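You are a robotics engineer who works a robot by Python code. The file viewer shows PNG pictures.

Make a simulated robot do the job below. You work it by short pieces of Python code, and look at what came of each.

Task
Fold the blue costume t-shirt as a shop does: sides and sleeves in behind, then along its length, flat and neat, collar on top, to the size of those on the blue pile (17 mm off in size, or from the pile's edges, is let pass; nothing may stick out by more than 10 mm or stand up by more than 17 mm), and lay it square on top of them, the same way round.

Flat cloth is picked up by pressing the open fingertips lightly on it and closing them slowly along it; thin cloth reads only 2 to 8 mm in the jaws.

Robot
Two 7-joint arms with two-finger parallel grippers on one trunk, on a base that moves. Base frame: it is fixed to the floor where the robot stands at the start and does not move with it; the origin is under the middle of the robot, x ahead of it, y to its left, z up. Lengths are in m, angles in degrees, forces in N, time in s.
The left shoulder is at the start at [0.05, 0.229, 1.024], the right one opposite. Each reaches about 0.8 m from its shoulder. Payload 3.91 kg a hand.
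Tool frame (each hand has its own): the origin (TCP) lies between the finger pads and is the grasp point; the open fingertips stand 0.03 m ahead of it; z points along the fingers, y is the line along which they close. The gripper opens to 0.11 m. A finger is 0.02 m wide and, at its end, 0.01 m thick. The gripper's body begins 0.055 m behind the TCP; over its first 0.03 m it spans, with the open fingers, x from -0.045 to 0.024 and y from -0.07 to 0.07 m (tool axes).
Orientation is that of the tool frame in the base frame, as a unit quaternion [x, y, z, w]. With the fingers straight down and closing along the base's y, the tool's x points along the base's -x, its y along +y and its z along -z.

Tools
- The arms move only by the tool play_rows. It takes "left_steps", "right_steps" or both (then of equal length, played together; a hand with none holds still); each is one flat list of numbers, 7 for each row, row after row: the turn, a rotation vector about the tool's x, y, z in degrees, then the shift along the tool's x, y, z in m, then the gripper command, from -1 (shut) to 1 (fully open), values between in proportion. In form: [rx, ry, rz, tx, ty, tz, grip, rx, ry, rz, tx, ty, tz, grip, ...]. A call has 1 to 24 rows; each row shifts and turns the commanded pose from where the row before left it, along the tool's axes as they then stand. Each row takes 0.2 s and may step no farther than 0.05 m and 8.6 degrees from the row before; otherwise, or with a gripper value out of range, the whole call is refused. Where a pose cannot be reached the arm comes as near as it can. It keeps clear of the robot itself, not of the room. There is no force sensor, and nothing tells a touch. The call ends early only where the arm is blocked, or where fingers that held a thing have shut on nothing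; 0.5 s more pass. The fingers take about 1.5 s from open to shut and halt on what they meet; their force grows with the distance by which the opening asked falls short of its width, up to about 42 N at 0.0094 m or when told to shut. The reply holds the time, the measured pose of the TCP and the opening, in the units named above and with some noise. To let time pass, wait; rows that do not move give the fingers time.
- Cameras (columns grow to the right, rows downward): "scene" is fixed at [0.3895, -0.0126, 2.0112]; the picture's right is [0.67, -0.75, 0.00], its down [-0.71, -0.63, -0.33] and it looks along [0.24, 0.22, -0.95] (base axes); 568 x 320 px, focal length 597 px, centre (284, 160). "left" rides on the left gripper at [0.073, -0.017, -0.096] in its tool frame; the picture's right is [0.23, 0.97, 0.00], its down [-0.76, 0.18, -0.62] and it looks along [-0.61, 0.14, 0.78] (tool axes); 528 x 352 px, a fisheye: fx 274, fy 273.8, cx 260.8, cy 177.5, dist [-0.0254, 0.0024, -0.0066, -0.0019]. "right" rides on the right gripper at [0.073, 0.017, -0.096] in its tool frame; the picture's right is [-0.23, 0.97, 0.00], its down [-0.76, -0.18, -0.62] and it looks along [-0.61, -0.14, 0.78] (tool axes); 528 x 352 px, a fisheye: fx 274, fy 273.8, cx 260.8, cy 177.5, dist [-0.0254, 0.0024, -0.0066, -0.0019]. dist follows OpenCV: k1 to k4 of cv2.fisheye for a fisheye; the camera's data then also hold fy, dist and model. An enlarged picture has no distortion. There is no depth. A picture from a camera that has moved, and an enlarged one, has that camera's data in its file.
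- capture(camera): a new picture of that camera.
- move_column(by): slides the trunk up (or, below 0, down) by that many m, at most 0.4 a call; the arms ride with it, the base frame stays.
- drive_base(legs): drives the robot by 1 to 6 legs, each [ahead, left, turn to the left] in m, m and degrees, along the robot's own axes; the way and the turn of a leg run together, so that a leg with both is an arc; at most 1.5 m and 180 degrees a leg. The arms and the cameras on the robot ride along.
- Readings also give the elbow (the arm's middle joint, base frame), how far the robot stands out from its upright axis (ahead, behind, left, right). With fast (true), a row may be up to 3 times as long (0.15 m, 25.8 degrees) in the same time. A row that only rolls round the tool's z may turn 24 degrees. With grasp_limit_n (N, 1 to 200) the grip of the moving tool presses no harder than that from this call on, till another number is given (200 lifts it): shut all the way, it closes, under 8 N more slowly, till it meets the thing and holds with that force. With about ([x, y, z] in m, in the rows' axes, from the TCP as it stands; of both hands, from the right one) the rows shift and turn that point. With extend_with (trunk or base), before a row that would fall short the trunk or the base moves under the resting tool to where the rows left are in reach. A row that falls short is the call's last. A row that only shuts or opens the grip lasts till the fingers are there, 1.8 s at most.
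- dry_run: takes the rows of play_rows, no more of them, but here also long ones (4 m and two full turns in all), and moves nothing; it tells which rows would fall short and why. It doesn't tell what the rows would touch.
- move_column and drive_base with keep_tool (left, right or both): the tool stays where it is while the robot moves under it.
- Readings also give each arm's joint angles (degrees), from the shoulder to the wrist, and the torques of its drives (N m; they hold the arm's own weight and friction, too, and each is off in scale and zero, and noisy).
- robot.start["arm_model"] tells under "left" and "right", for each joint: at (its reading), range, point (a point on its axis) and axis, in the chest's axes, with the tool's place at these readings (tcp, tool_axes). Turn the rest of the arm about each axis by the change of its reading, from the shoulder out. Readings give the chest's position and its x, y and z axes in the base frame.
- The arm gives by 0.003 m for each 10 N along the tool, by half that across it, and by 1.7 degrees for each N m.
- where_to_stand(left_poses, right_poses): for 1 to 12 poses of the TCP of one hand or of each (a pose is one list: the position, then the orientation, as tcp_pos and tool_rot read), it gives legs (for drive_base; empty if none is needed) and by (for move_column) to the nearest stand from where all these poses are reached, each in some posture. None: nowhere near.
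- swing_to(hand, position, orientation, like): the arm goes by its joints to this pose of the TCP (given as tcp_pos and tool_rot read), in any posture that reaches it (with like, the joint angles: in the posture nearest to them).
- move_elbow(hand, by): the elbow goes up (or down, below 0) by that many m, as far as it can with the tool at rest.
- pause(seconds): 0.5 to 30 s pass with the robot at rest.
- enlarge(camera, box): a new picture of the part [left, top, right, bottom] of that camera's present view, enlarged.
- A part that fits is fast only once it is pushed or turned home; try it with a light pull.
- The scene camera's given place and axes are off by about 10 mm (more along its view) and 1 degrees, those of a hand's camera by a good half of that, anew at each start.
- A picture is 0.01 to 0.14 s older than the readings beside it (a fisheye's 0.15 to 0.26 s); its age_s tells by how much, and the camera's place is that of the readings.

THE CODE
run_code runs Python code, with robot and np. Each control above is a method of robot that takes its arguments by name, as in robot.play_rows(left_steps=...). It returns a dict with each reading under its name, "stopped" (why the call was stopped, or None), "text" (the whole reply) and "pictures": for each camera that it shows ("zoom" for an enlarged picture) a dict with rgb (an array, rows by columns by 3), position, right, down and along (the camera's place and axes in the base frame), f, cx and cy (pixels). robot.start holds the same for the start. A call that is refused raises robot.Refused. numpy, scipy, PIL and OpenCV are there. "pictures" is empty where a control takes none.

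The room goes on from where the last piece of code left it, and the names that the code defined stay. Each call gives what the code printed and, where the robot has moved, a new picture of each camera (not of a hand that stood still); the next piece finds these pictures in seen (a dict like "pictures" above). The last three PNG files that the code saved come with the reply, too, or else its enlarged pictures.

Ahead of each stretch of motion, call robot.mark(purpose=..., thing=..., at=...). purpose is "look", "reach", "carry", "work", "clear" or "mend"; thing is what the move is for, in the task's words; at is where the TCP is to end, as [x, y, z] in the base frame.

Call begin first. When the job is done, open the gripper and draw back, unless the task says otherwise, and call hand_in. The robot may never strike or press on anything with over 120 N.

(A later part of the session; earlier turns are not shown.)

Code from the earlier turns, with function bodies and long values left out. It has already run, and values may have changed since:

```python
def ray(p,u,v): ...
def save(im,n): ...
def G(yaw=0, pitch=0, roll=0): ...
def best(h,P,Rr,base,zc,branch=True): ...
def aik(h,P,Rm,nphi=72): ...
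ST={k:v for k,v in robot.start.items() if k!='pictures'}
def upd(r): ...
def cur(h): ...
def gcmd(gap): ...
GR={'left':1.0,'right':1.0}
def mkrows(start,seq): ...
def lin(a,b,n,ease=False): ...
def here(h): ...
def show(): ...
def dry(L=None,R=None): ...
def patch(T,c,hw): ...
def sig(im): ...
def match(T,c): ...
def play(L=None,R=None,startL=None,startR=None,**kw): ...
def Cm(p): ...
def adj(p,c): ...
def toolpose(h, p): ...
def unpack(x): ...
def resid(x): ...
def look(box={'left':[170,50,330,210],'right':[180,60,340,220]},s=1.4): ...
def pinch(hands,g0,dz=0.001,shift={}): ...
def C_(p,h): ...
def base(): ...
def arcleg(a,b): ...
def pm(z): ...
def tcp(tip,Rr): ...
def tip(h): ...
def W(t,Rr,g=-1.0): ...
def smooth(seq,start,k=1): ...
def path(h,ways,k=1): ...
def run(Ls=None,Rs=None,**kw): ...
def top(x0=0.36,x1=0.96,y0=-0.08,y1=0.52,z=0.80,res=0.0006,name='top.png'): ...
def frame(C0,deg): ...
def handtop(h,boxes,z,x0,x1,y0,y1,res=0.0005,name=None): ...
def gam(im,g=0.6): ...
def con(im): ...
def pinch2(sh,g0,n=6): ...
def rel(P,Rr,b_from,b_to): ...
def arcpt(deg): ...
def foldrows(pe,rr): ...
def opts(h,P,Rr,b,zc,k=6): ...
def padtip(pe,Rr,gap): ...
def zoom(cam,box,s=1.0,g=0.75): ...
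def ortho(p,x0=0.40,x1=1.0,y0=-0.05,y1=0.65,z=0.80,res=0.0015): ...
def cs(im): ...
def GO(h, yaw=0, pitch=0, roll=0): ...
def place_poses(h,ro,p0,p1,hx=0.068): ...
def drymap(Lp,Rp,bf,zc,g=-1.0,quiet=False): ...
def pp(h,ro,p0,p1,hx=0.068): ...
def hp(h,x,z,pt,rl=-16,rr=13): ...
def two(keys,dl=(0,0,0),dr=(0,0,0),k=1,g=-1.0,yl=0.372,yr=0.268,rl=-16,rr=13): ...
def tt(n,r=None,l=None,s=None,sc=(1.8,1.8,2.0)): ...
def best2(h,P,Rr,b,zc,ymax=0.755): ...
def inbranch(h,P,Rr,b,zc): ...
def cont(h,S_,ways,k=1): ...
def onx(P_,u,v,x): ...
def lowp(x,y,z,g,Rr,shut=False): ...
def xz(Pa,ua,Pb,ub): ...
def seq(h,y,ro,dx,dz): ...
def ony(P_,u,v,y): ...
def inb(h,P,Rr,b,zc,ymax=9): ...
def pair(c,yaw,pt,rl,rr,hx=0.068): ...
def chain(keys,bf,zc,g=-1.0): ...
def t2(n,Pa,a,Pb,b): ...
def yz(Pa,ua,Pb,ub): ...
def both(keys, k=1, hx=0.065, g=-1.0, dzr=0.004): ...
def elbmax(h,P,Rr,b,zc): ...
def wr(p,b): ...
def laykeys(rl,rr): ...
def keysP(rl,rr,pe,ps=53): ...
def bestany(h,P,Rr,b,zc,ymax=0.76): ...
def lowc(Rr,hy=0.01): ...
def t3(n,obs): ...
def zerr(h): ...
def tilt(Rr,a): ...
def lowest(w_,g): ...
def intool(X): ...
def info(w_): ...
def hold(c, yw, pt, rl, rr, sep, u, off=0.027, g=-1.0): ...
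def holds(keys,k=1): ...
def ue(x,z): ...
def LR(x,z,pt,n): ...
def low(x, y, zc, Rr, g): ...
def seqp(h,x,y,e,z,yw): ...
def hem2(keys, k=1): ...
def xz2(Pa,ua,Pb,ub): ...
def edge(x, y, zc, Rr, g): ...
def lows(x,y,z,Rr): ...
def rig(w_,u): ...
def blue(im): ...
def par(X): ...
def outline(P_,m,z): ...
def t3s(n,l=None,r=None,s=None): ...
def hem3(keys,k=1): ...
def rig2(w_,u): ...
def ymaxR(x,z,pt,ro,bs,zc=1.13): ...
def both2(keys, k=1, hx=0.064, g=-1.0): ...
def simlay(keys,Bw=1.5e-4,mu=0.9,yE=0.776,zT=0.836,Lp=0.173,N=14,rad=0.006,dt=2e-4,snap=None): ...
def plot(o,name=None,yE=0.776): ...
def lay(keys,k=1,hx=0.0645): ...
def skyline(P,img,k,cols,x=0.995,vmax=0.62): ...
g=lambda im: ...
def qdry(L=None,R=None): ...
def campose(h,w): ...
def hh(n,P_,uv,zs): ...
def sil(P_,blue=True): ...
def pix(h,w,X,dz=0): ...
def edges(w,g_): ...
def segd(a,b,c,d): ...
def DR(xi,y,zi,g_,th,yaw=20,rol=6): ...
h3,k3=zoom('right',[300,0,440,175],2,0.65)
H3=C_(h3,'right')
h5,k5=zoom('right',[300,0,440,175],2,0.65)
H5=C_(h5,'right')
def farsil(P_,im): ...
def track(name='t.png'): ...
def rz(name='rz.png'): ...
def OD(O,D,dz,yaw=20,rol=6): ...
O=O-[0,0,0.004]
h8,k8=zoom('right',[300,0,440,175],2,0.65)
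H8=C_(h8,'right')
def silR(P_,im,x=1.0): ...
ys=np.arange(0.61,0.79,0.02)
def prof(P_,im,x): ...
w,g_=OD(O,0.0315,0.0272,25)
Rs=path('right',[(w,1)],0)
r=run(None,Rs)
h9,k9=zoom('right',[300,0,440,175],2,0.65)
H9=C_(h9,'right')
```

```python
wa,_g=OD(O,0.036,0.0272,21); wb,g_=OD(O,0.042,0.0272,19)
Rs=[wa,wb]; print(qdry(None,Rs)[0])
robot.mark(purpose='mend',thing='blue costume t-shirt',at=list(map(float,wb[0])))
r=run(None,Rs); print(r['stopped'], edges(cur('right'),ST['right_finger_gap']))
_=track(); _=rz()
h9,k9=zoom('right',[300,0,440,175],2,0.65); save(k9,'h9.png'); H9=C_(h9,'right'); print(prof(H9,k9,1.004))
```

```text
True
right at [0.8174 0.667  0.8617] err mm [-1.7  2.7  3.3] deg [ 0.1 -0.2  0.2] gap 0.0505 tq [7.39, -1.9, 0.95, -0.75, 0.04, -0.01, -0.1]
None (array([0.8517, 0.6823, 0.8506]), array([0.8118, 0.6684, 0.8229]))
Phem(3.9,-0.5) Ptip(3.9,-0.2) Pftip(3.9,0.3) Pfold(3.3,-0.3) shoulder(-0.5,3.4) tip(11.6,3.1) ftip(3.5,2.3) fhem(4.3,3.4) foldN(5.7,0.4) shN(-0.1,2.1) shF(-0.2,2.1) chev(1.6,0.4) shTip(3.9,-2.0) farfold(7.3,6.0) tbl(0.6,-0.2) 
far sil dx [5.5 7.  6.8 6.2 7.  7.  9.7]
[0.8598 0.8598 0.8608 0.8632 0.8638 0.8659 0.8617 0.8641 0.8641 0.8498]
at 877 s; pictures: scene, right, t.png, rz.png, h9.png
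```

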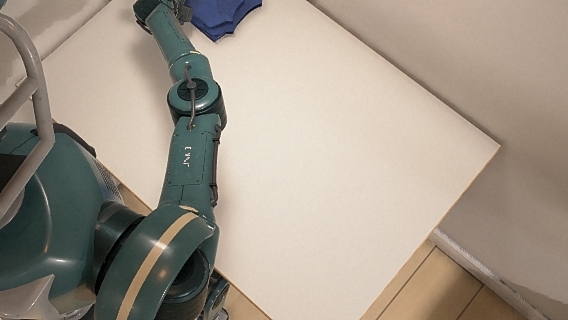

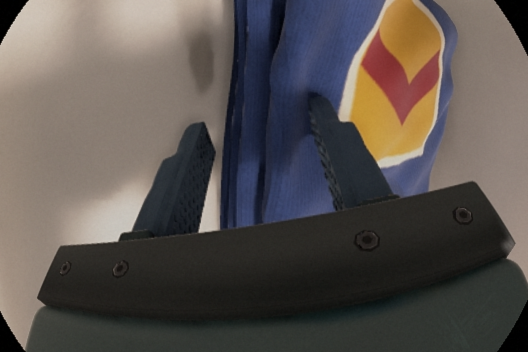

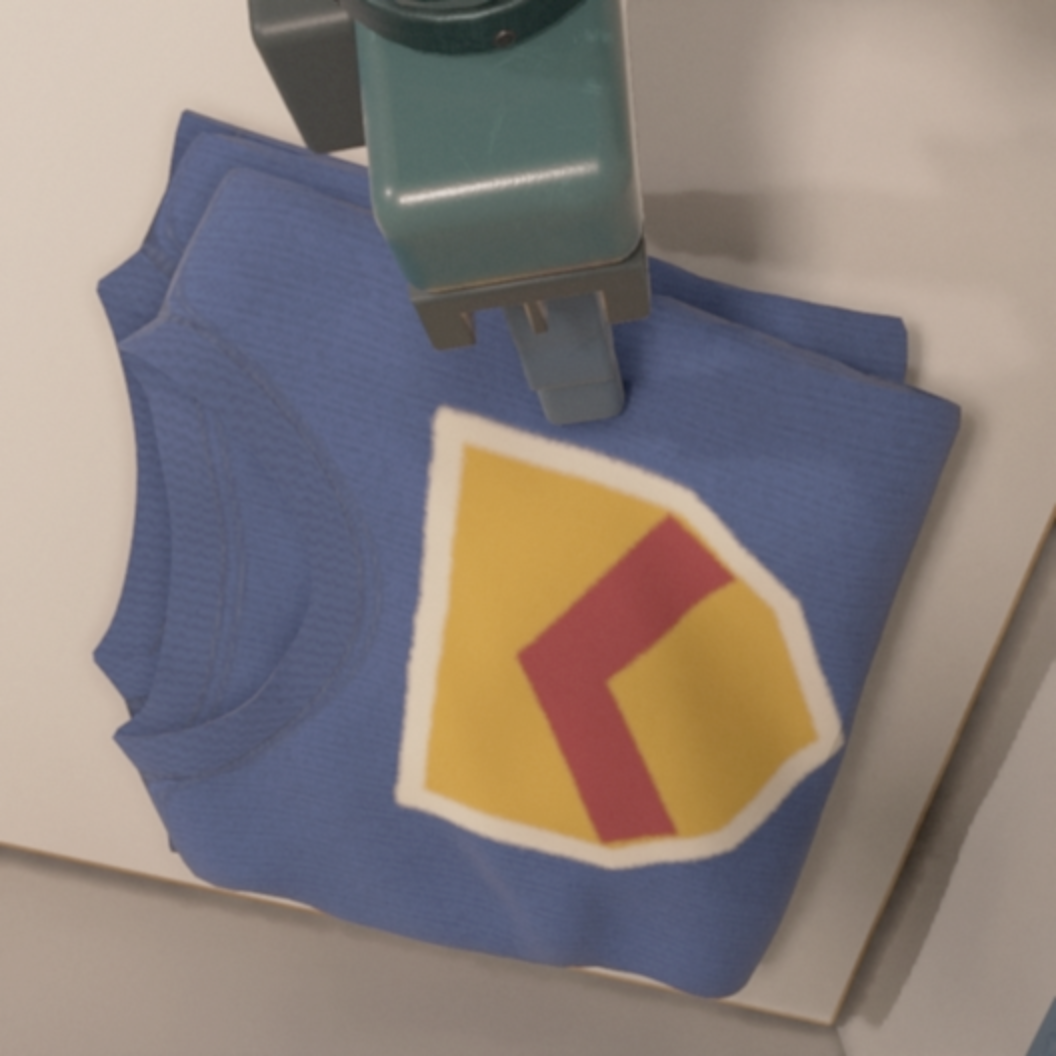

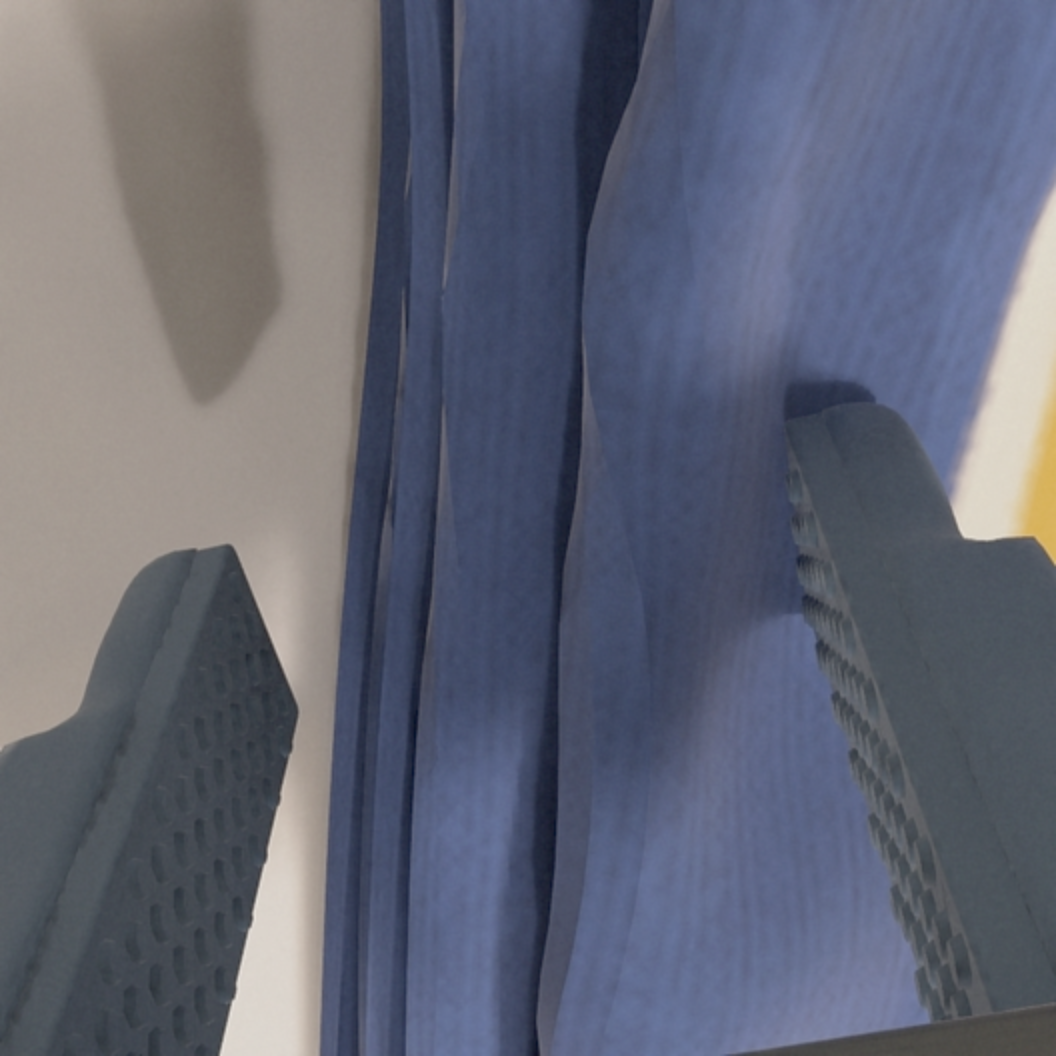

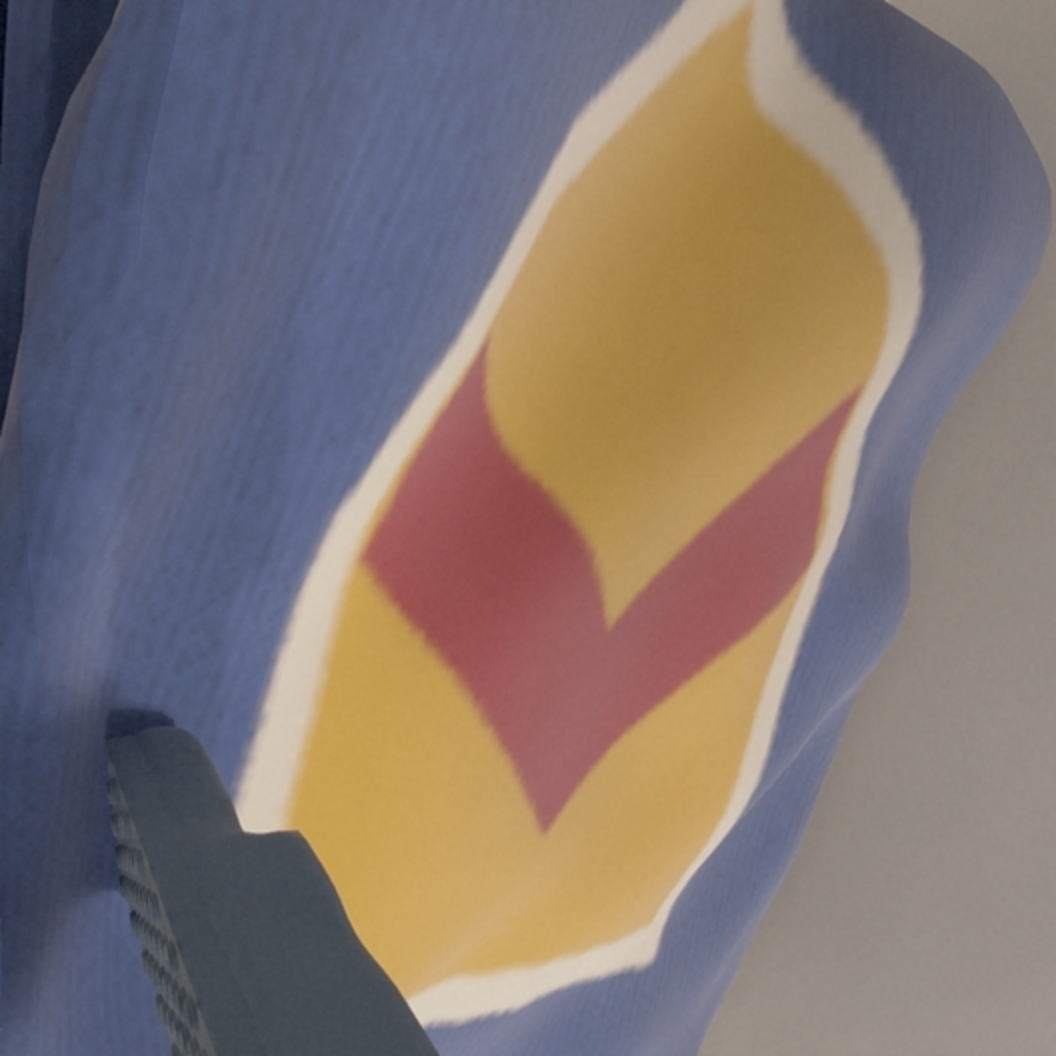

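```python
def LP(x,y,z,g_,th,yaw,rol,shut=False):   # by the lower finger's pad edge (centre)
    R_=G(yaw,th,rol); n=R_.apply([0,1,0]); n=n if n[2]>0 else -n
    return W(np.array([x,y,z])+n*g_/2,R_,-1.0 if shut else gcmd(g_))
for y,yaw,rol in[(0.72,22,8),(0.72,28,10),(0.735,25,10),(0.735,30,10),(0.735,25,18),(0.75,30,15)]:
    Rs=path('right',[(LP(0.808,0.668,0.85,0.05,33,20,6),2),(LP(0.812,y,0.85,0.05,30,yaw,rol),3),(LP(0.826,y,0.84,0.05,20,yaw,rol),2),(LP(0.845,y,0.843,0.014,45,yaw,rol),5),(LP(0.825,y,0.865,0.014,55,yaw,rol),3)],0)
    ok,tx=qdry(None,Rs); print(y,yaw,rol,ok,'' if ok else tx[28:220])
```

```text
0.72 22 8 False  row 4, 5, 6, 7 (row 4: joint 2 at its end (1 is at the shoulder); short by 0.019 m and 2.0 degrees; another posture of the arm reaches the last pose; with extend_with the robot looks for a pl
0.72 28 10 False  row 4, 5, 6, 7 (row 4: joint 2 at its end (1 is at the shoulder); short by 0.015 m and 3.0 degrees; another posture of the arm reaches the last pose; with extend_with the robot looks for a pl
0.735 25 10 False  row 3, 4, 5, 6, 7 (row 3: joint 2 at its end (1 is at the shoulder); short by 0.004 m and 0.0 degrees; another posture of the arm reaches the last pose; with extend_with the robot looks for a
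0.735 30 10 False  row 4, 5, 6, 7 (row 4: joint 2 at its end (1 is at the shoulder); short by 0.022 m and 4.0 degrees; another posture of the arm reaches the last pose; with extend_with the robot looks for a pl
0.735 25 18 False  row 4, 5, 6, 7 (row 4: joint 2 at its end (1 is at the shoulder); short by 0.018 m and 4.0 degrees; another posture of the arm reaches the last pose; with extend_with the robot looks for a pl
0.75 30 15 False  row 3, 4, 5, 6, 7 (row 3: joint 2 at its end (1 is at the shoulder); short by 0.005 m and 1.0 degrees; another posture of the arm reaches the last pose; with extend_with the robot looks for a
at 877 s; pictures: scene
```

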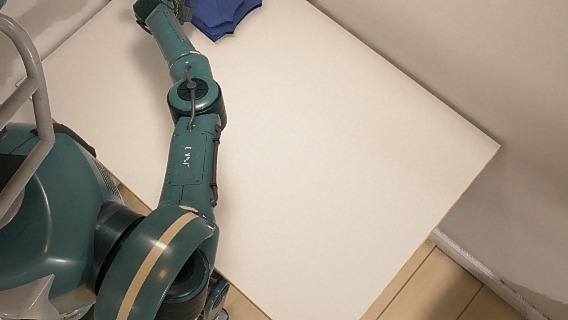

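```python
w=LP(0.807,0.668,0.853,0.05,33,20,6)
Rs=path('right',[(LP(0.8105,0.667,0.838,0.05,33,19,6),1),(w,1)],0)
robot.mark(purpose='mend',thing='blue costume t-shirt',at=[float(w[0][0]),float(w[0][1]+0.07),float(w[0][2])])
r=run(None,Rs); print(r['stopped'])
P_a,im_a=track('t0.png'); Hn0,_=rz('rz0.png')
r=robot.drive_base(legs=[[0.016,0.068,0.0]],keep_tool='left'); CMD={}; upd(r); print(r['stopped']); show()
```

```text
right at [0.8124 0.6679 0.8926] err mm [-0.1  1.2  1. ] deg [-0.1 -0.   0.1] gap 0.0505 tq [9.09, -4.11, 1.86, 0.41, -0.13, -0.36, -0.23]
None
Phem(4.3,-0.1) Ptip(4.5,-0.1) Pftip(4.3,0.5) Pfold(3.5,0.0) shoulder(-0.3,2.8) tip(12.1,3.5) ftip(3.5,2.8) fhem(4.6,3.9) foldN(5.9,1.9) shN(0.2,2.4) shF(-0.2,2.5) chev(1.3,1.2) shTip(3.9,-0.1) farfold(7.1,6.1) tbl(0.2,-0.3) 
far sil dx [5.9 7.  6.8 6.1 6.9 6.9 9.3]
None
left [0.8602, 0.669, 1.1755] [-0.017, 1.0, 0.017, -0.003] gap 0.1098 q [93.9, -3.8, -51.2, 30.0, 55.1, -112.6, 16.7] tq [20.84, 0.71, 2.64, 1.94, 0.06, -0.02, -0.05] elb [0.5839, 0.7219, 1.2641]
right [0.8118, 0.7379, 0.8929] [0.535, 0.794, 0.262, 0.121] gap 0.0505 q [73.2, -17.9, -103.6, 40.5, -123.7, 50.7, -23.4] tq [9.8, -2.77, 1.71, 0.34, -0.32, -0.34, -0.17] elb [0.625, 0.4151, 1.143]
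base [0.28, 0.4493, 13.0] chest [0.2819, 0.4512, 1.2311] out [0.66, 0.3, 0.3, 0.3] t 879.8
at 880 s; pictures: scene, right, t0.png, rz0.png
```

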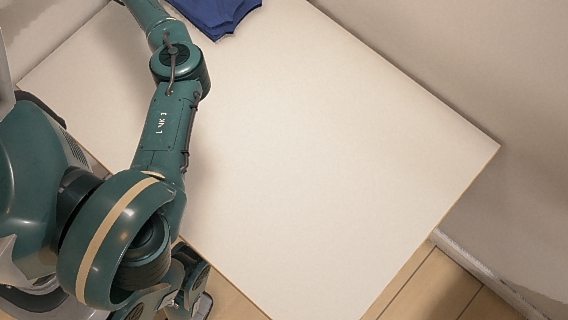

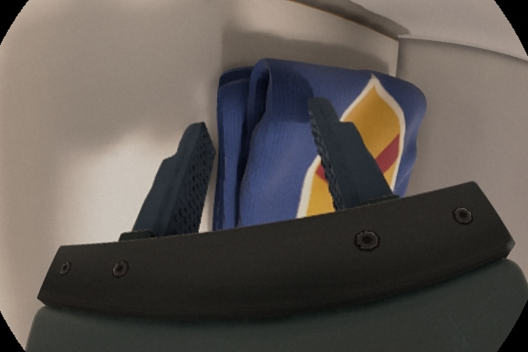

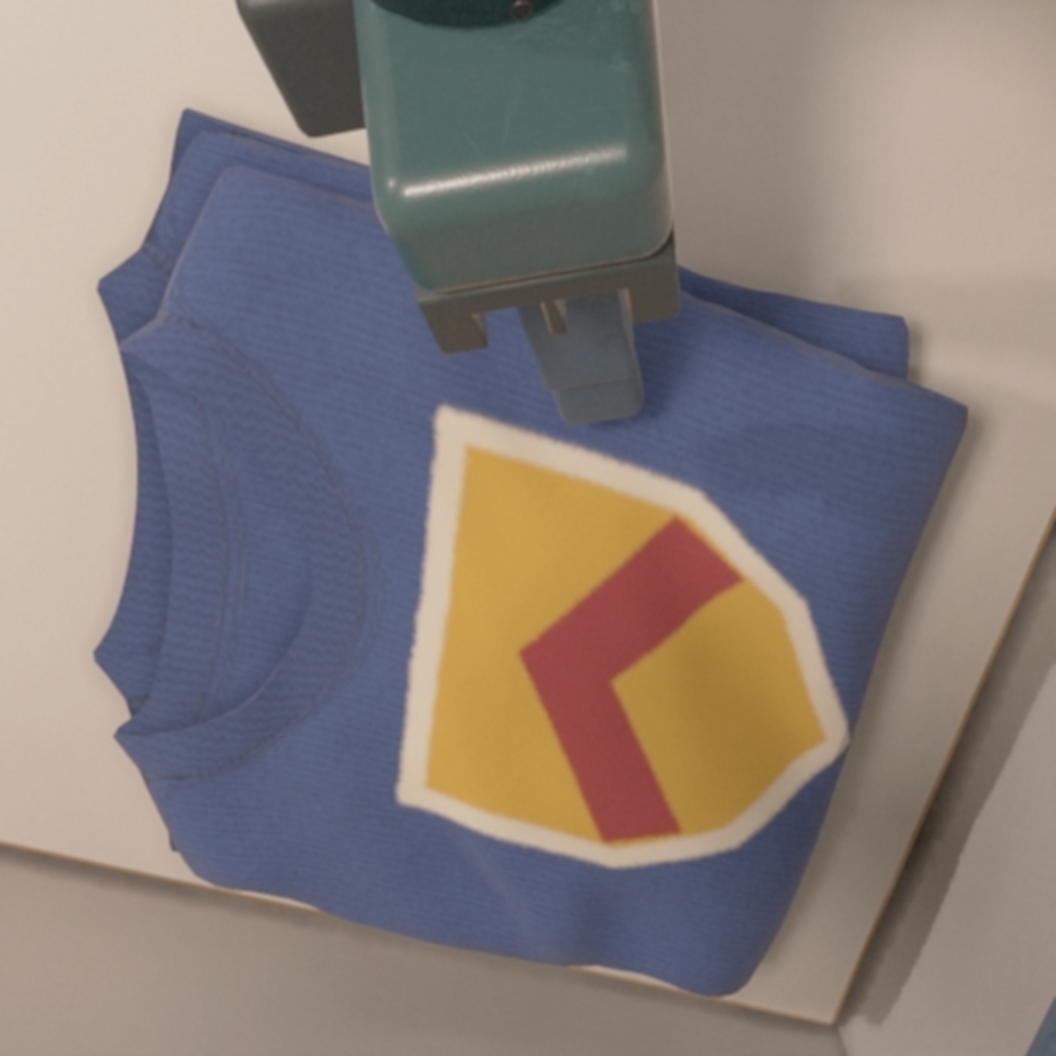

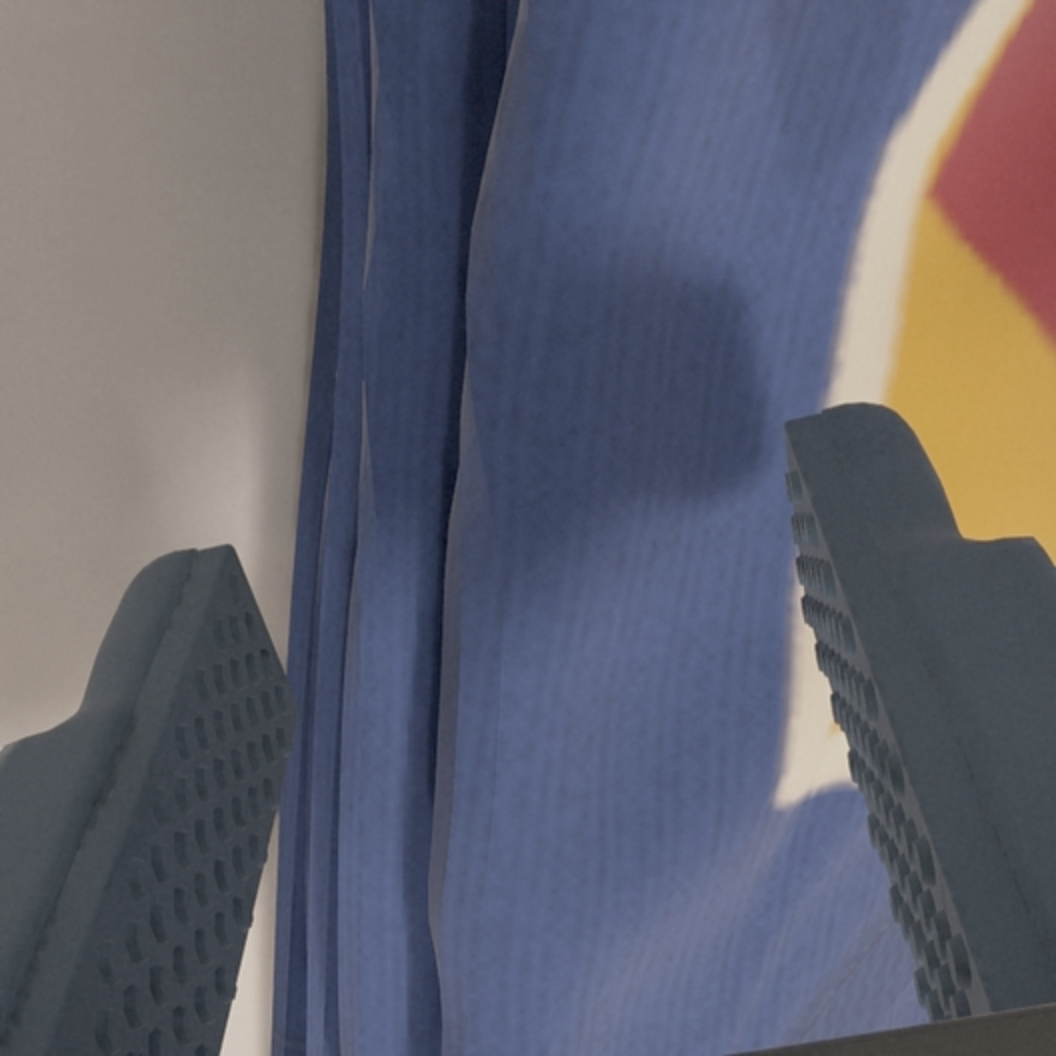

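```python
m1,n1=zoom('right',[195,45,335,195],2,0.6); save(n1,'m1.png'); M1=C_(m1,'right')
m2,n2=zoom('right',[290,55,440,205],2,0.6); save(n2,'m2.png'); M2=C_(m2,'right')
P_b,im_b=track('t1.png')
print(M1['position'])
```

```text
Phem(4.1,-2.3) Ptip(4.3,-2.2) Pftip(4.5,-1.8) Pfold(7.7,-7.0)? shoulder(-0.2,0.5) tip(10.6,0.8) ftip(3.6,0.6) fhem(4.9,1.5) foldN(8.7,-1.8)? shN(0.3,0.3) shF(0.2,0.1) chev(1.6,-1.1) shTip(4.6,-1.9) farfold(7.5,4.3) tbl(1.0,-2.1) 
far sil dx [6.  7.7 7.2 6.5 6.4 7.5 9.5]
[0.75588387 0.77253541 0.98162797]
at 880 s; pictures: m1.png, m2.png, t1.png
```

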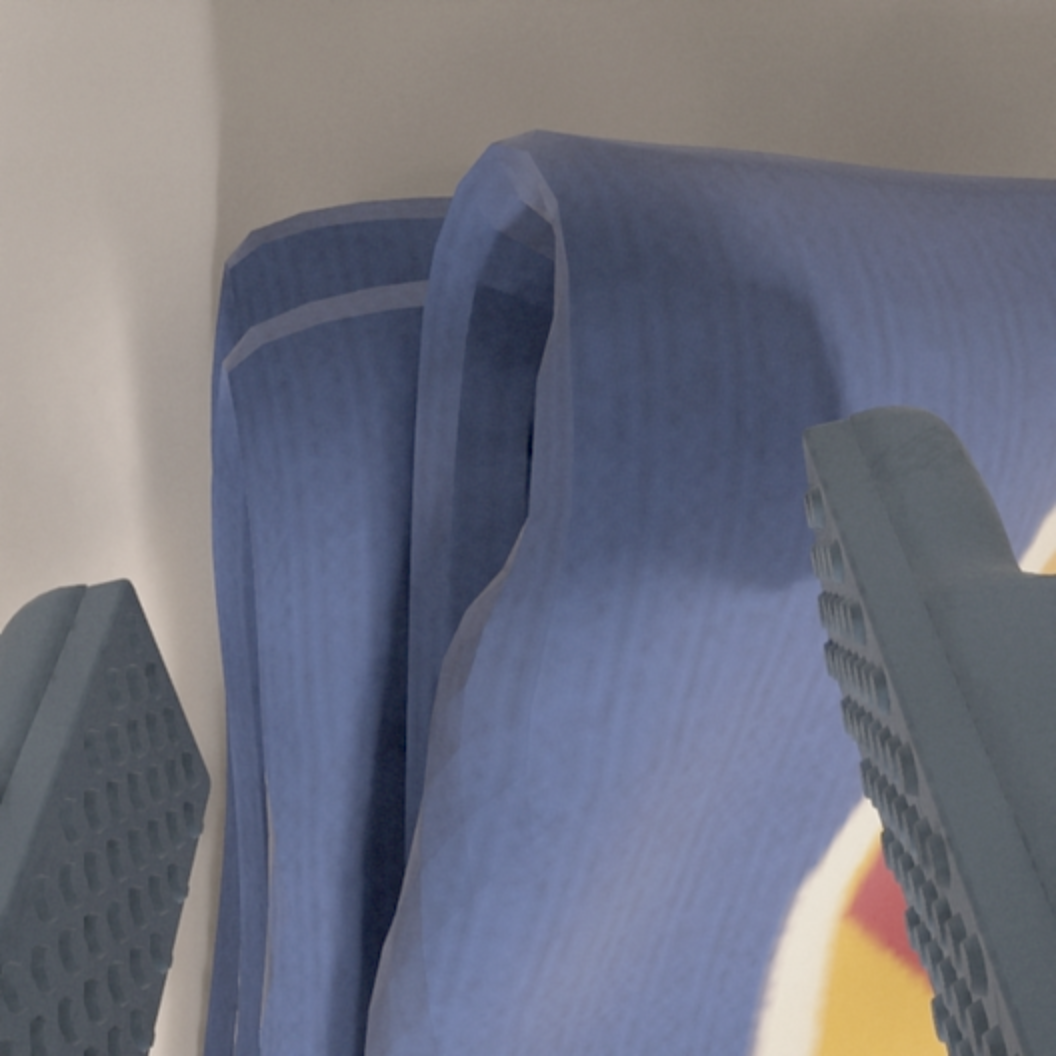

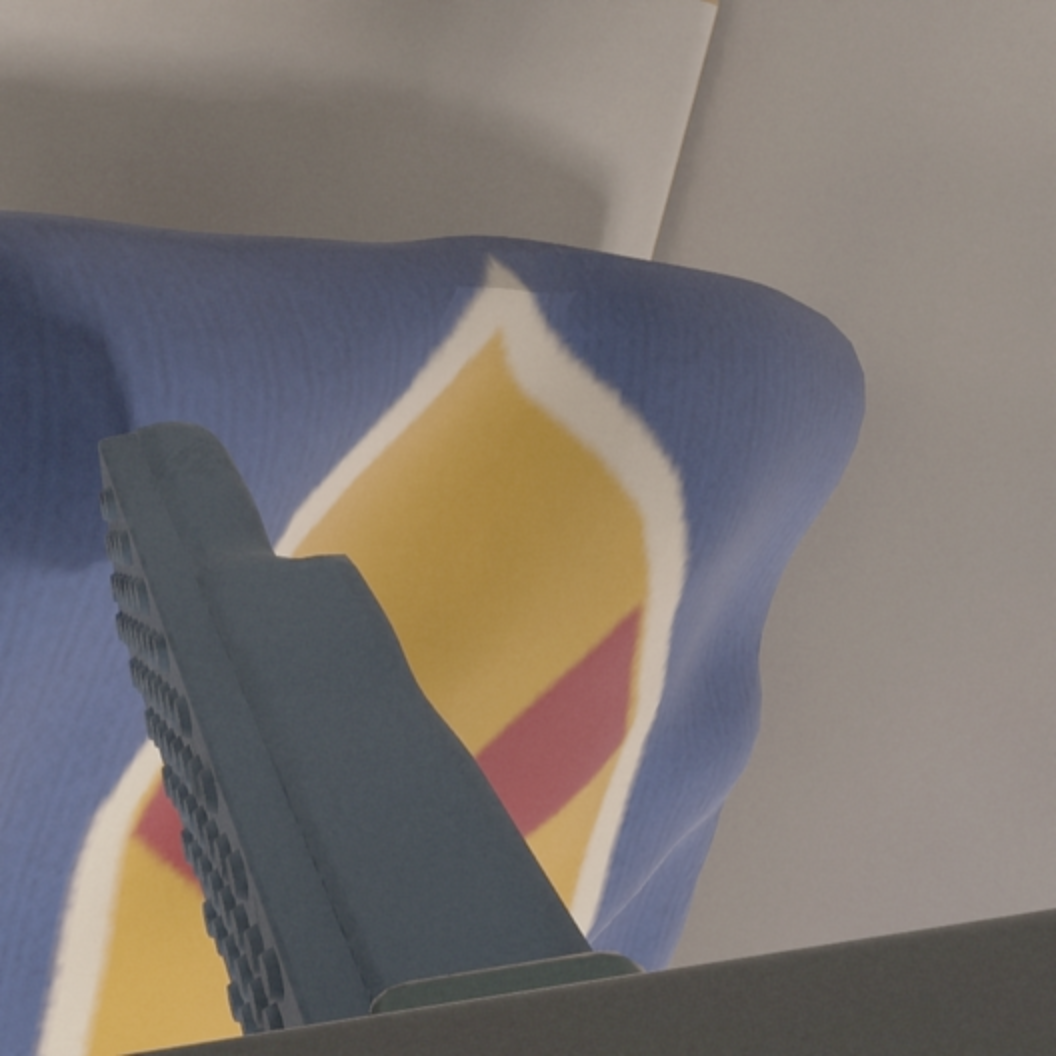

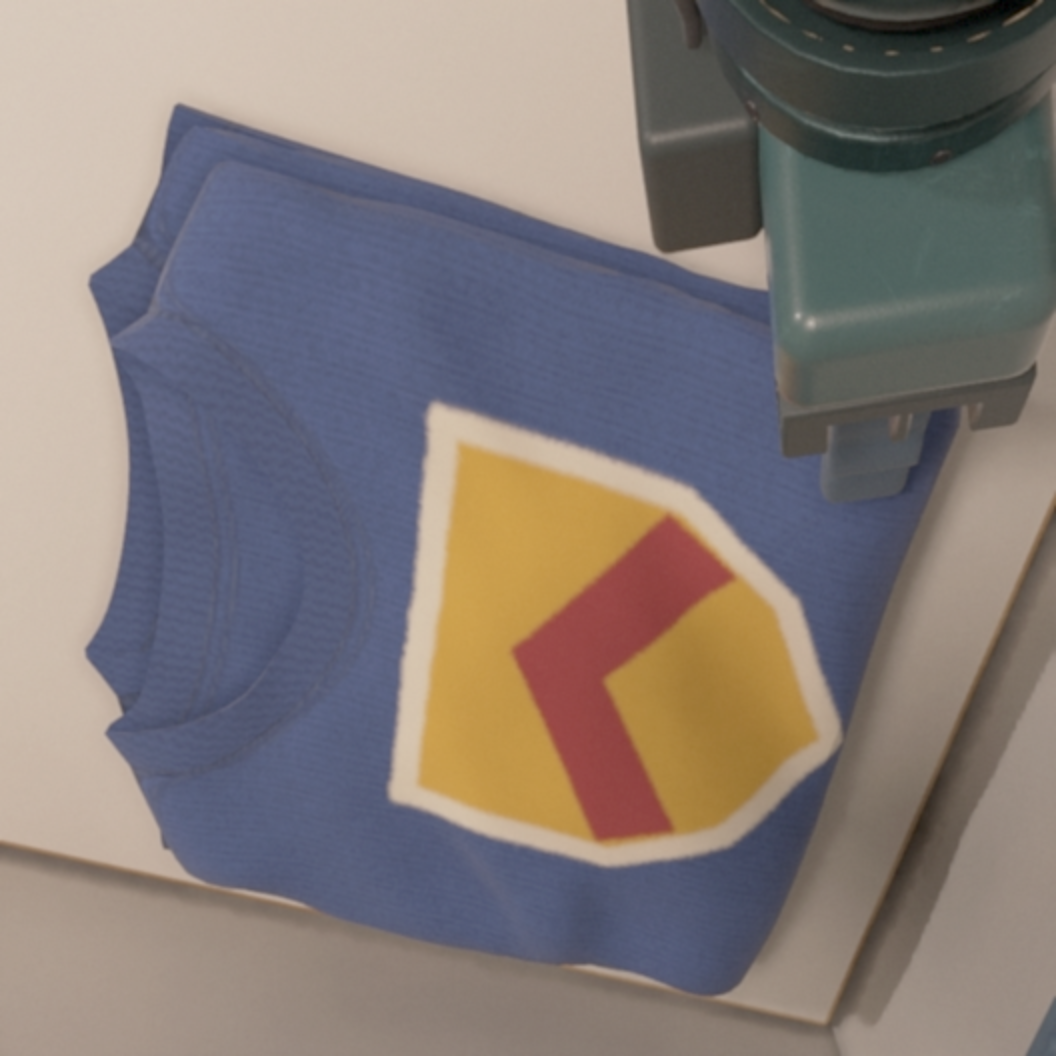

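```python
for nme,uv,zs in [('hem edge',(408,800),[0.838,0.842,0.846]),('hem edge',(411,600),[0.838,0.842,0.846]),('hem edge',(417,400),[0.838,0.842,0.846]),('hem edge',(435,240),[0.838,0.842,0.846]),('hem top',(455,450),[0.842,0.846,0.85]),('U apex',(500,142),[0.85,0.856,0.862]),('chest edge',(553,300),[0.856,0.862,0.868]),('chest edge',(527,520),[0.856,0.862,0.868]),('chest edge',(445,650),[0.85,0.856,0.862]),('chest edge',(385,950),[0.85,0.856,0.862]),('pile corner',(224,365),[0.82,0.825,0.83]),('pile corner bot',(226,262),[0.80,0.805,0.81]),('pile edge',(268,800),[0.825,0.83,0.835])]: hh(nme,M1,uv,zs)
for uv in [(800,352),(860,374),(910,382),(967,408)]: hh('left view edge',P_a,uv,[0.842,0.855])
hh('left view pile corner',P_a,(905,318),[0.825])
t3('pile corner',[(M1,(224,365),2),(P_a,(905,318),2)])
t3('U corner',[(M1,(515,138),2),(P_a,(967,408),2)])
t3('shield tip',[(M2,(500,330),2),(P_a,(823,738),2)])
t3('chev near',[(M2,(135,832),2),(P_a,(677,516),2)])
t3('chev far2',[(M2,(642,605),2),(P_a,(680,832),2)])
t3('table corner',[(M2,(718,4),2),(P_a,(836,1024),2)])
```

```text
hem edge [[0.8362, 0.7212, 0.838], [0.8339, 0.7226, 0.842], [0.8317, 0.7241, 0.846]]
hem edge [[0.8351, 0.7411, 0.838], [0.8329, 0.742, 0.842], [0.8307, 0.7429, 0.846]]
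hem edge [[0.8345, 0.7593, 0.838], [0.8323, 0.7597, 0.842], [0.8301, 0.7601, 0.846]]
hem edge [[0.8353, 0.7729, 0.838], [0.8331, 0.7729, 0.842], [0.8309, 0.7729, 0.846]]
hem top [[0.8365, 0.7555, 0.842], [0.8342, 0.756, 0.846], [0.8319, 0.7565, 0.85]]
U apex [[0.8341, 0.7806, 0.85], [0.8305, 0.7802, 0.856], [0.8269, 0.7798, 0.862]]
chest edge [[0.8366, 0.7691, 0.856], [0.8327, 0.7693, 0.862], [0.8289, 0.7694, 0.868]]
chest edge [[0.8359, 0.7516, 0.856], [0.8321, 0.7526, 0.862], [0.8282, 0.7536, 0.868]]
chest edge [[0.8322, 0.7392, 0.85], [0.8288, 0.7407, 0.856], [0.8253, 0.7423, 0.862]]
chest edge [[0.828, 0.7109, 0.85], [0.8247, 0.7137, 0.856], [0.8214, 0.7165, 0.862]]
pile corner [[0.8232, 0.7603, 0.82], [0.8211, 0.7606, 0.825], [0.819, 0.761, 0.83]]
pile corner bot [[0.8315, 0.7691, 0.8], [0.8294, 0.7691, 0.805], [0.8273, 0.7692, 0.81]]
pile edge [[0.8269, 0.7181, 0.825], [0.8247, 0.7198, 0.83], [0.8224, 0.7215, 0.835]]
left view edge [[0.8289, 0.7374, 0.842], [0.8277, 0.7348, 0.855]]
left view edge [[0.8297, 0.7549, 0.842], [0.8284, 0.7519, 0.855]]
left view edge [[0.828, 0.7688, 0.842], [0.8268, 0.7653, 0.855]]
left view edge [[0.8298, 0.7865, 0.842], [0.8285, 0.7825, 0.855]]
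left view pile corner [[0.8155, 0.7659, 0.825]]
pile corner [0.8145 0.7619 0.8408] [array([0.1, 0. ]), array([ 0., -0.])]
U corner [0.8278 0.7802 0.8627] [array([-0. ,  0.2]), array([0., 0.])]
shield tip [0.9193 0.7748 0.8644] [array([-0. ,  0.1]), array([0., 0.])]
chev near [0.8717 0.7144 0.8646] [array([-0.7,  0.7]), array([0.3, 0.4])]
chev far2 [0.9555 0.7408 0.8714] [array([-0. ,  0.1]), array([0., 0.])]
table corner [1.0447 0.837  0.8047] [array([ 3.4, -5.4]), array([-2.1, -1. ])]
at 880 s; pictures: none, as the robot has not moved
```

```python
YA,RO=12,4
def sq(ws): 
    st=CMD.get('right') or cur('right'); a=(st[0],st[1],GR['right']); out=[]
    for w_,n in ws: out+=lin(a,w_,n); a=w_
    return out
A_=LP(0.817,0.712,0.847,0.06,28,YA,RO); B_=LP(0.825,0.712,0.843,0.06,28,YA,RO)
test=sq([(A_,2),(B_,1),(LP(0.838,0.712,0.838,0.06,28,YA,RO),1),(LP(0.848,0.712,0.843,0.014,48,YA,RO),4),(LP(0.83,0.708,0.865,0.014,58,YA,RO),3)])
ok,tx=qdry(None,test); print(ok,tx[:250])
if ok:
    robot.mark(purpose='mend',thing='blue costume t-shirt',at=list(map(float,B_[0])))
    r=run(None,sq([(A_,2),(B_,1)])); print(r['stopped'],edges(cur('right'),ST['right_finger_gap']),ST['right_joint angles'])
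    _=track()
    m3,n3=zoom('right',[165,70,325,210],2,0.6); save(n3,'m3.png'); M3=C_(m3,'right')
```

```text
False right hand would fall short: row 4 (row 4: joint 2 at its end (1 is at the shoulder); short by 0.008 m and 0.0 degrees; another posture of the arm reaches the last pose; with extend_with the robot looks for a place from which the rows are in reach)
at 880 s; pictures: scene
```

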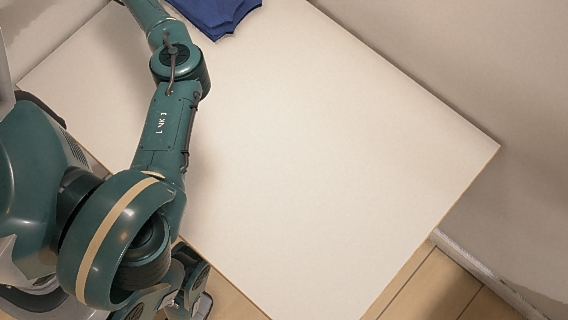

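```python
for YA,RO in[(14,7),(16,8),(18,10)]:
    A_=LP(0.817,0.71,0.847,0.06,28,YA,RO); B_=LP(0.824,0.71,0.844,0.06,28,YA,RO)
    test=sq([(A_,2),(B_,1),(LP(0.84,0.71,0.838,0.06,28,YA,RO),1),(LP(0.85,0.71,0.843,0.014,48,YA,RO),4),(LP(0.83,0.706,0.865,0.014,58,YA,RO),3)])
    ok,tx=qdry(None,test); print(YA,RO,ok,tx[:150])
    if ok: break
if ok:
    robot.mark(purpose='mend',thing='blue costume t-shirt',at=list(map(float,B_[0])))
    r=run(None,sq([(A_,2),(B_,1)])); print(r['stopped'],edges(cur('right'),ST['right_finger_gap']),ST['right_joint angles'])
    _=track()
    m3,n3=zoom('right',[165,70,325,210],2,0.6); save(n3,'m3.png'); M3=C_(m3,'right')
```

```text
14 7 True every row is in reach
right at [0.8356 0.7102 0.8862] err mm [-1.4  0.7  1.8] deg [ 0.   0.2 -0.1] gap 0.0604 tq [8.93, -1.51, 0.99, -0.16, -0.41, -0.09, -0.24]
None (array([0.8741, 0.7235, 0.874 ]), array([0.8223, 0.7107, 0.8458])) [72.6, -16.4, -100.4, 35.7, -117.9, 52.5, -27.6]
Phem(5.0,0.3) Ptip(5.2,0.2) Pftip(5.2,-0.0) Pfold(5.7,-0.2) shoulder(1.8,3.0)? tip(12.7,3.5) ftip(4.9,2.7) fhem(5.4,3.4) foldN(8.5,2.0) shN(2.5,2.6) shF(1.5,1.9) chev(3.5,1.2) shTip(6.4,-0.2) farfold(13.0,2.4)? tbl(0.2,-0.5) 
far sil dx [ 7.1  8.1  8.3  8.   8.3  8.6 11.8]
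at 881 s; pictures: scene, right, t.png, m3.png
```

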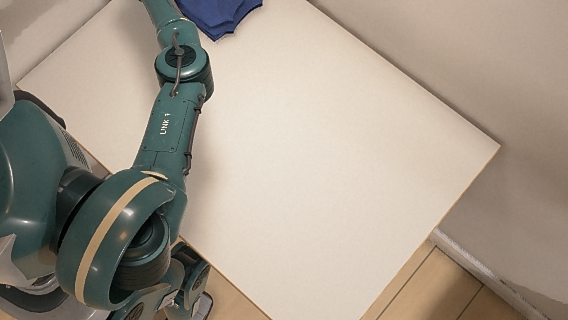

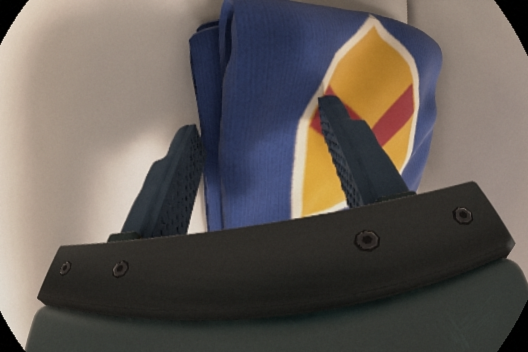

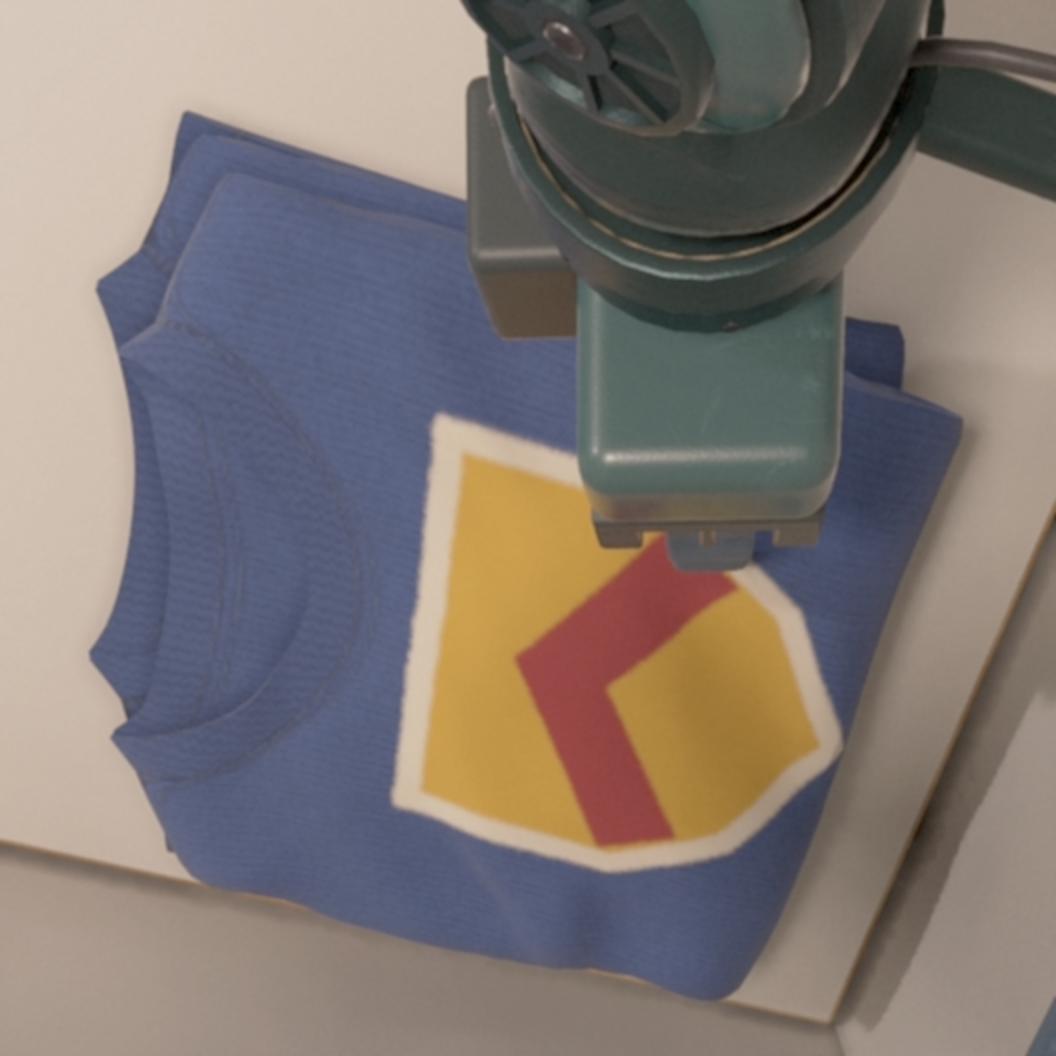

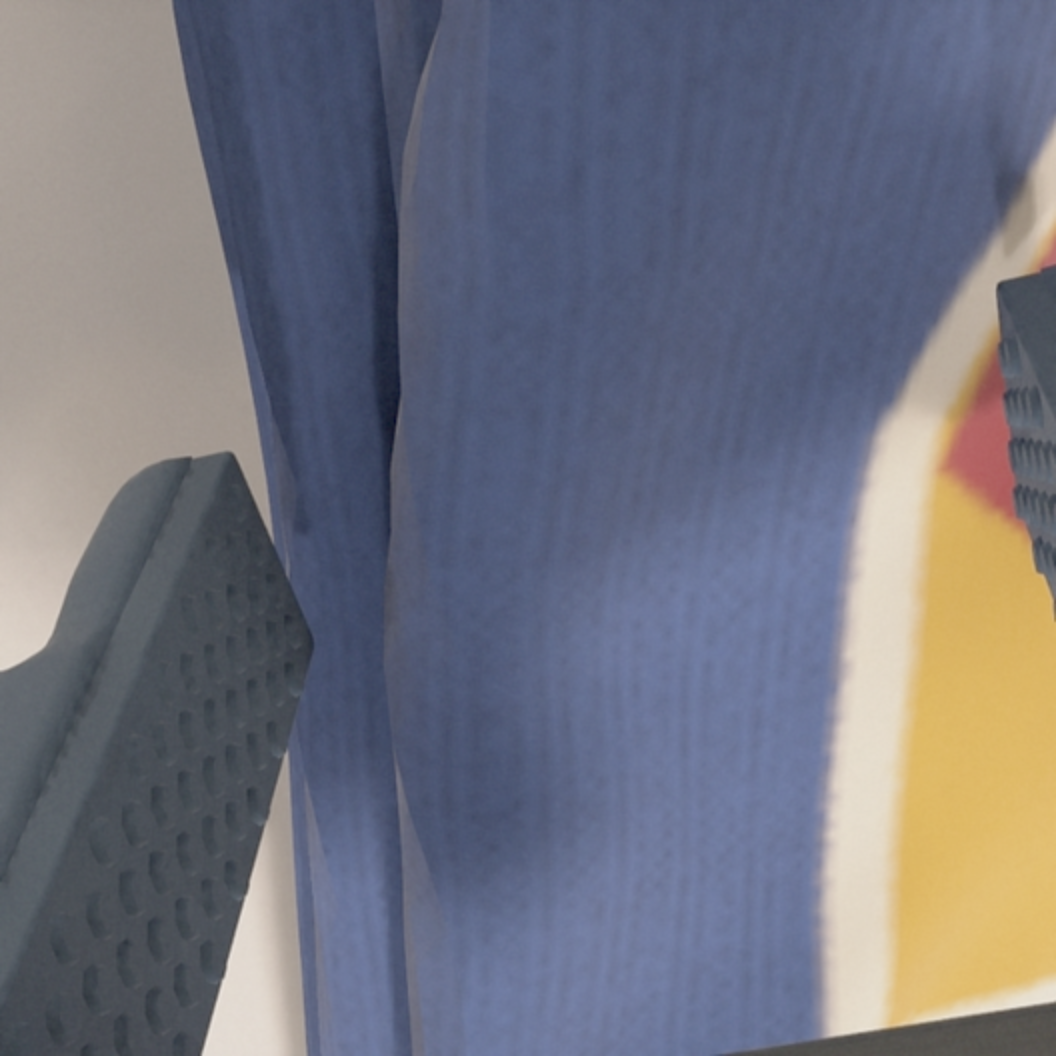

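```python
def sc(name='m3.png',box=[165,70,325,210]):
    p_,im=zoom('right',box,2,0.6); save(im,name); return C_(p_,'right')
def go(ws,**kw):
    Rs=sq(ws); ok,tx=qdry(None,Rs)
    if not ok: print('DRY',tx[:200]); return
    robot.mark(purpose='mend',thing='blue costume t-shirt',at=list(map(float,Rs[-1][0])))
    r=run(None,Rs,**kw); print(r['stopped'],edges(cur('right'),ST['right_finger_gap'])); return r
r=go([(LP(0.825,0.71,0.85,0.06,31,YA,RO),1),(LP(0.831,0.71,0.8495,0.06,34,YA,RO),1),(LP(0.831,0.71,0.846,0.06,34,YA,RO),1)])
_=track(); M4=sc()
```

```text
right at [0.8395 0.7085 0.8889] err mm [-0.4  0.1  1.4] deg [-0.1  0.2 -0.2] gap 0.0604 tq [8.43, -2.1, 1.48, 0.16, -0.35, -0.29, -0.12]
None (array([0.8791, 0.722 , 0.8809]), array([0.8303, 0.71  , 0.8474]))
Phem(5.9,1.0) Ptip(5.6,0.8) Pftip(5.5,0.1) Pfold(7.3,-0.1) shoulder(2.0,3.8)? tip(12.5,3.6) ftip(4.9,2.8) fhem(5.5,3.2) foldN(9.7,2.0) shN(3.0,2.8) shF(2.0,1.8) chev(3.9,1.1) shTip(7.5,-0.3) farfold(13.6,2.4) tbl(-0.1,-0.5) 
far sil dx [ 7.2  8.6  8.4  8.1  9.2  9.6 12.3]
at 882 s; pictures: scene, right, t.png, m3.png
```

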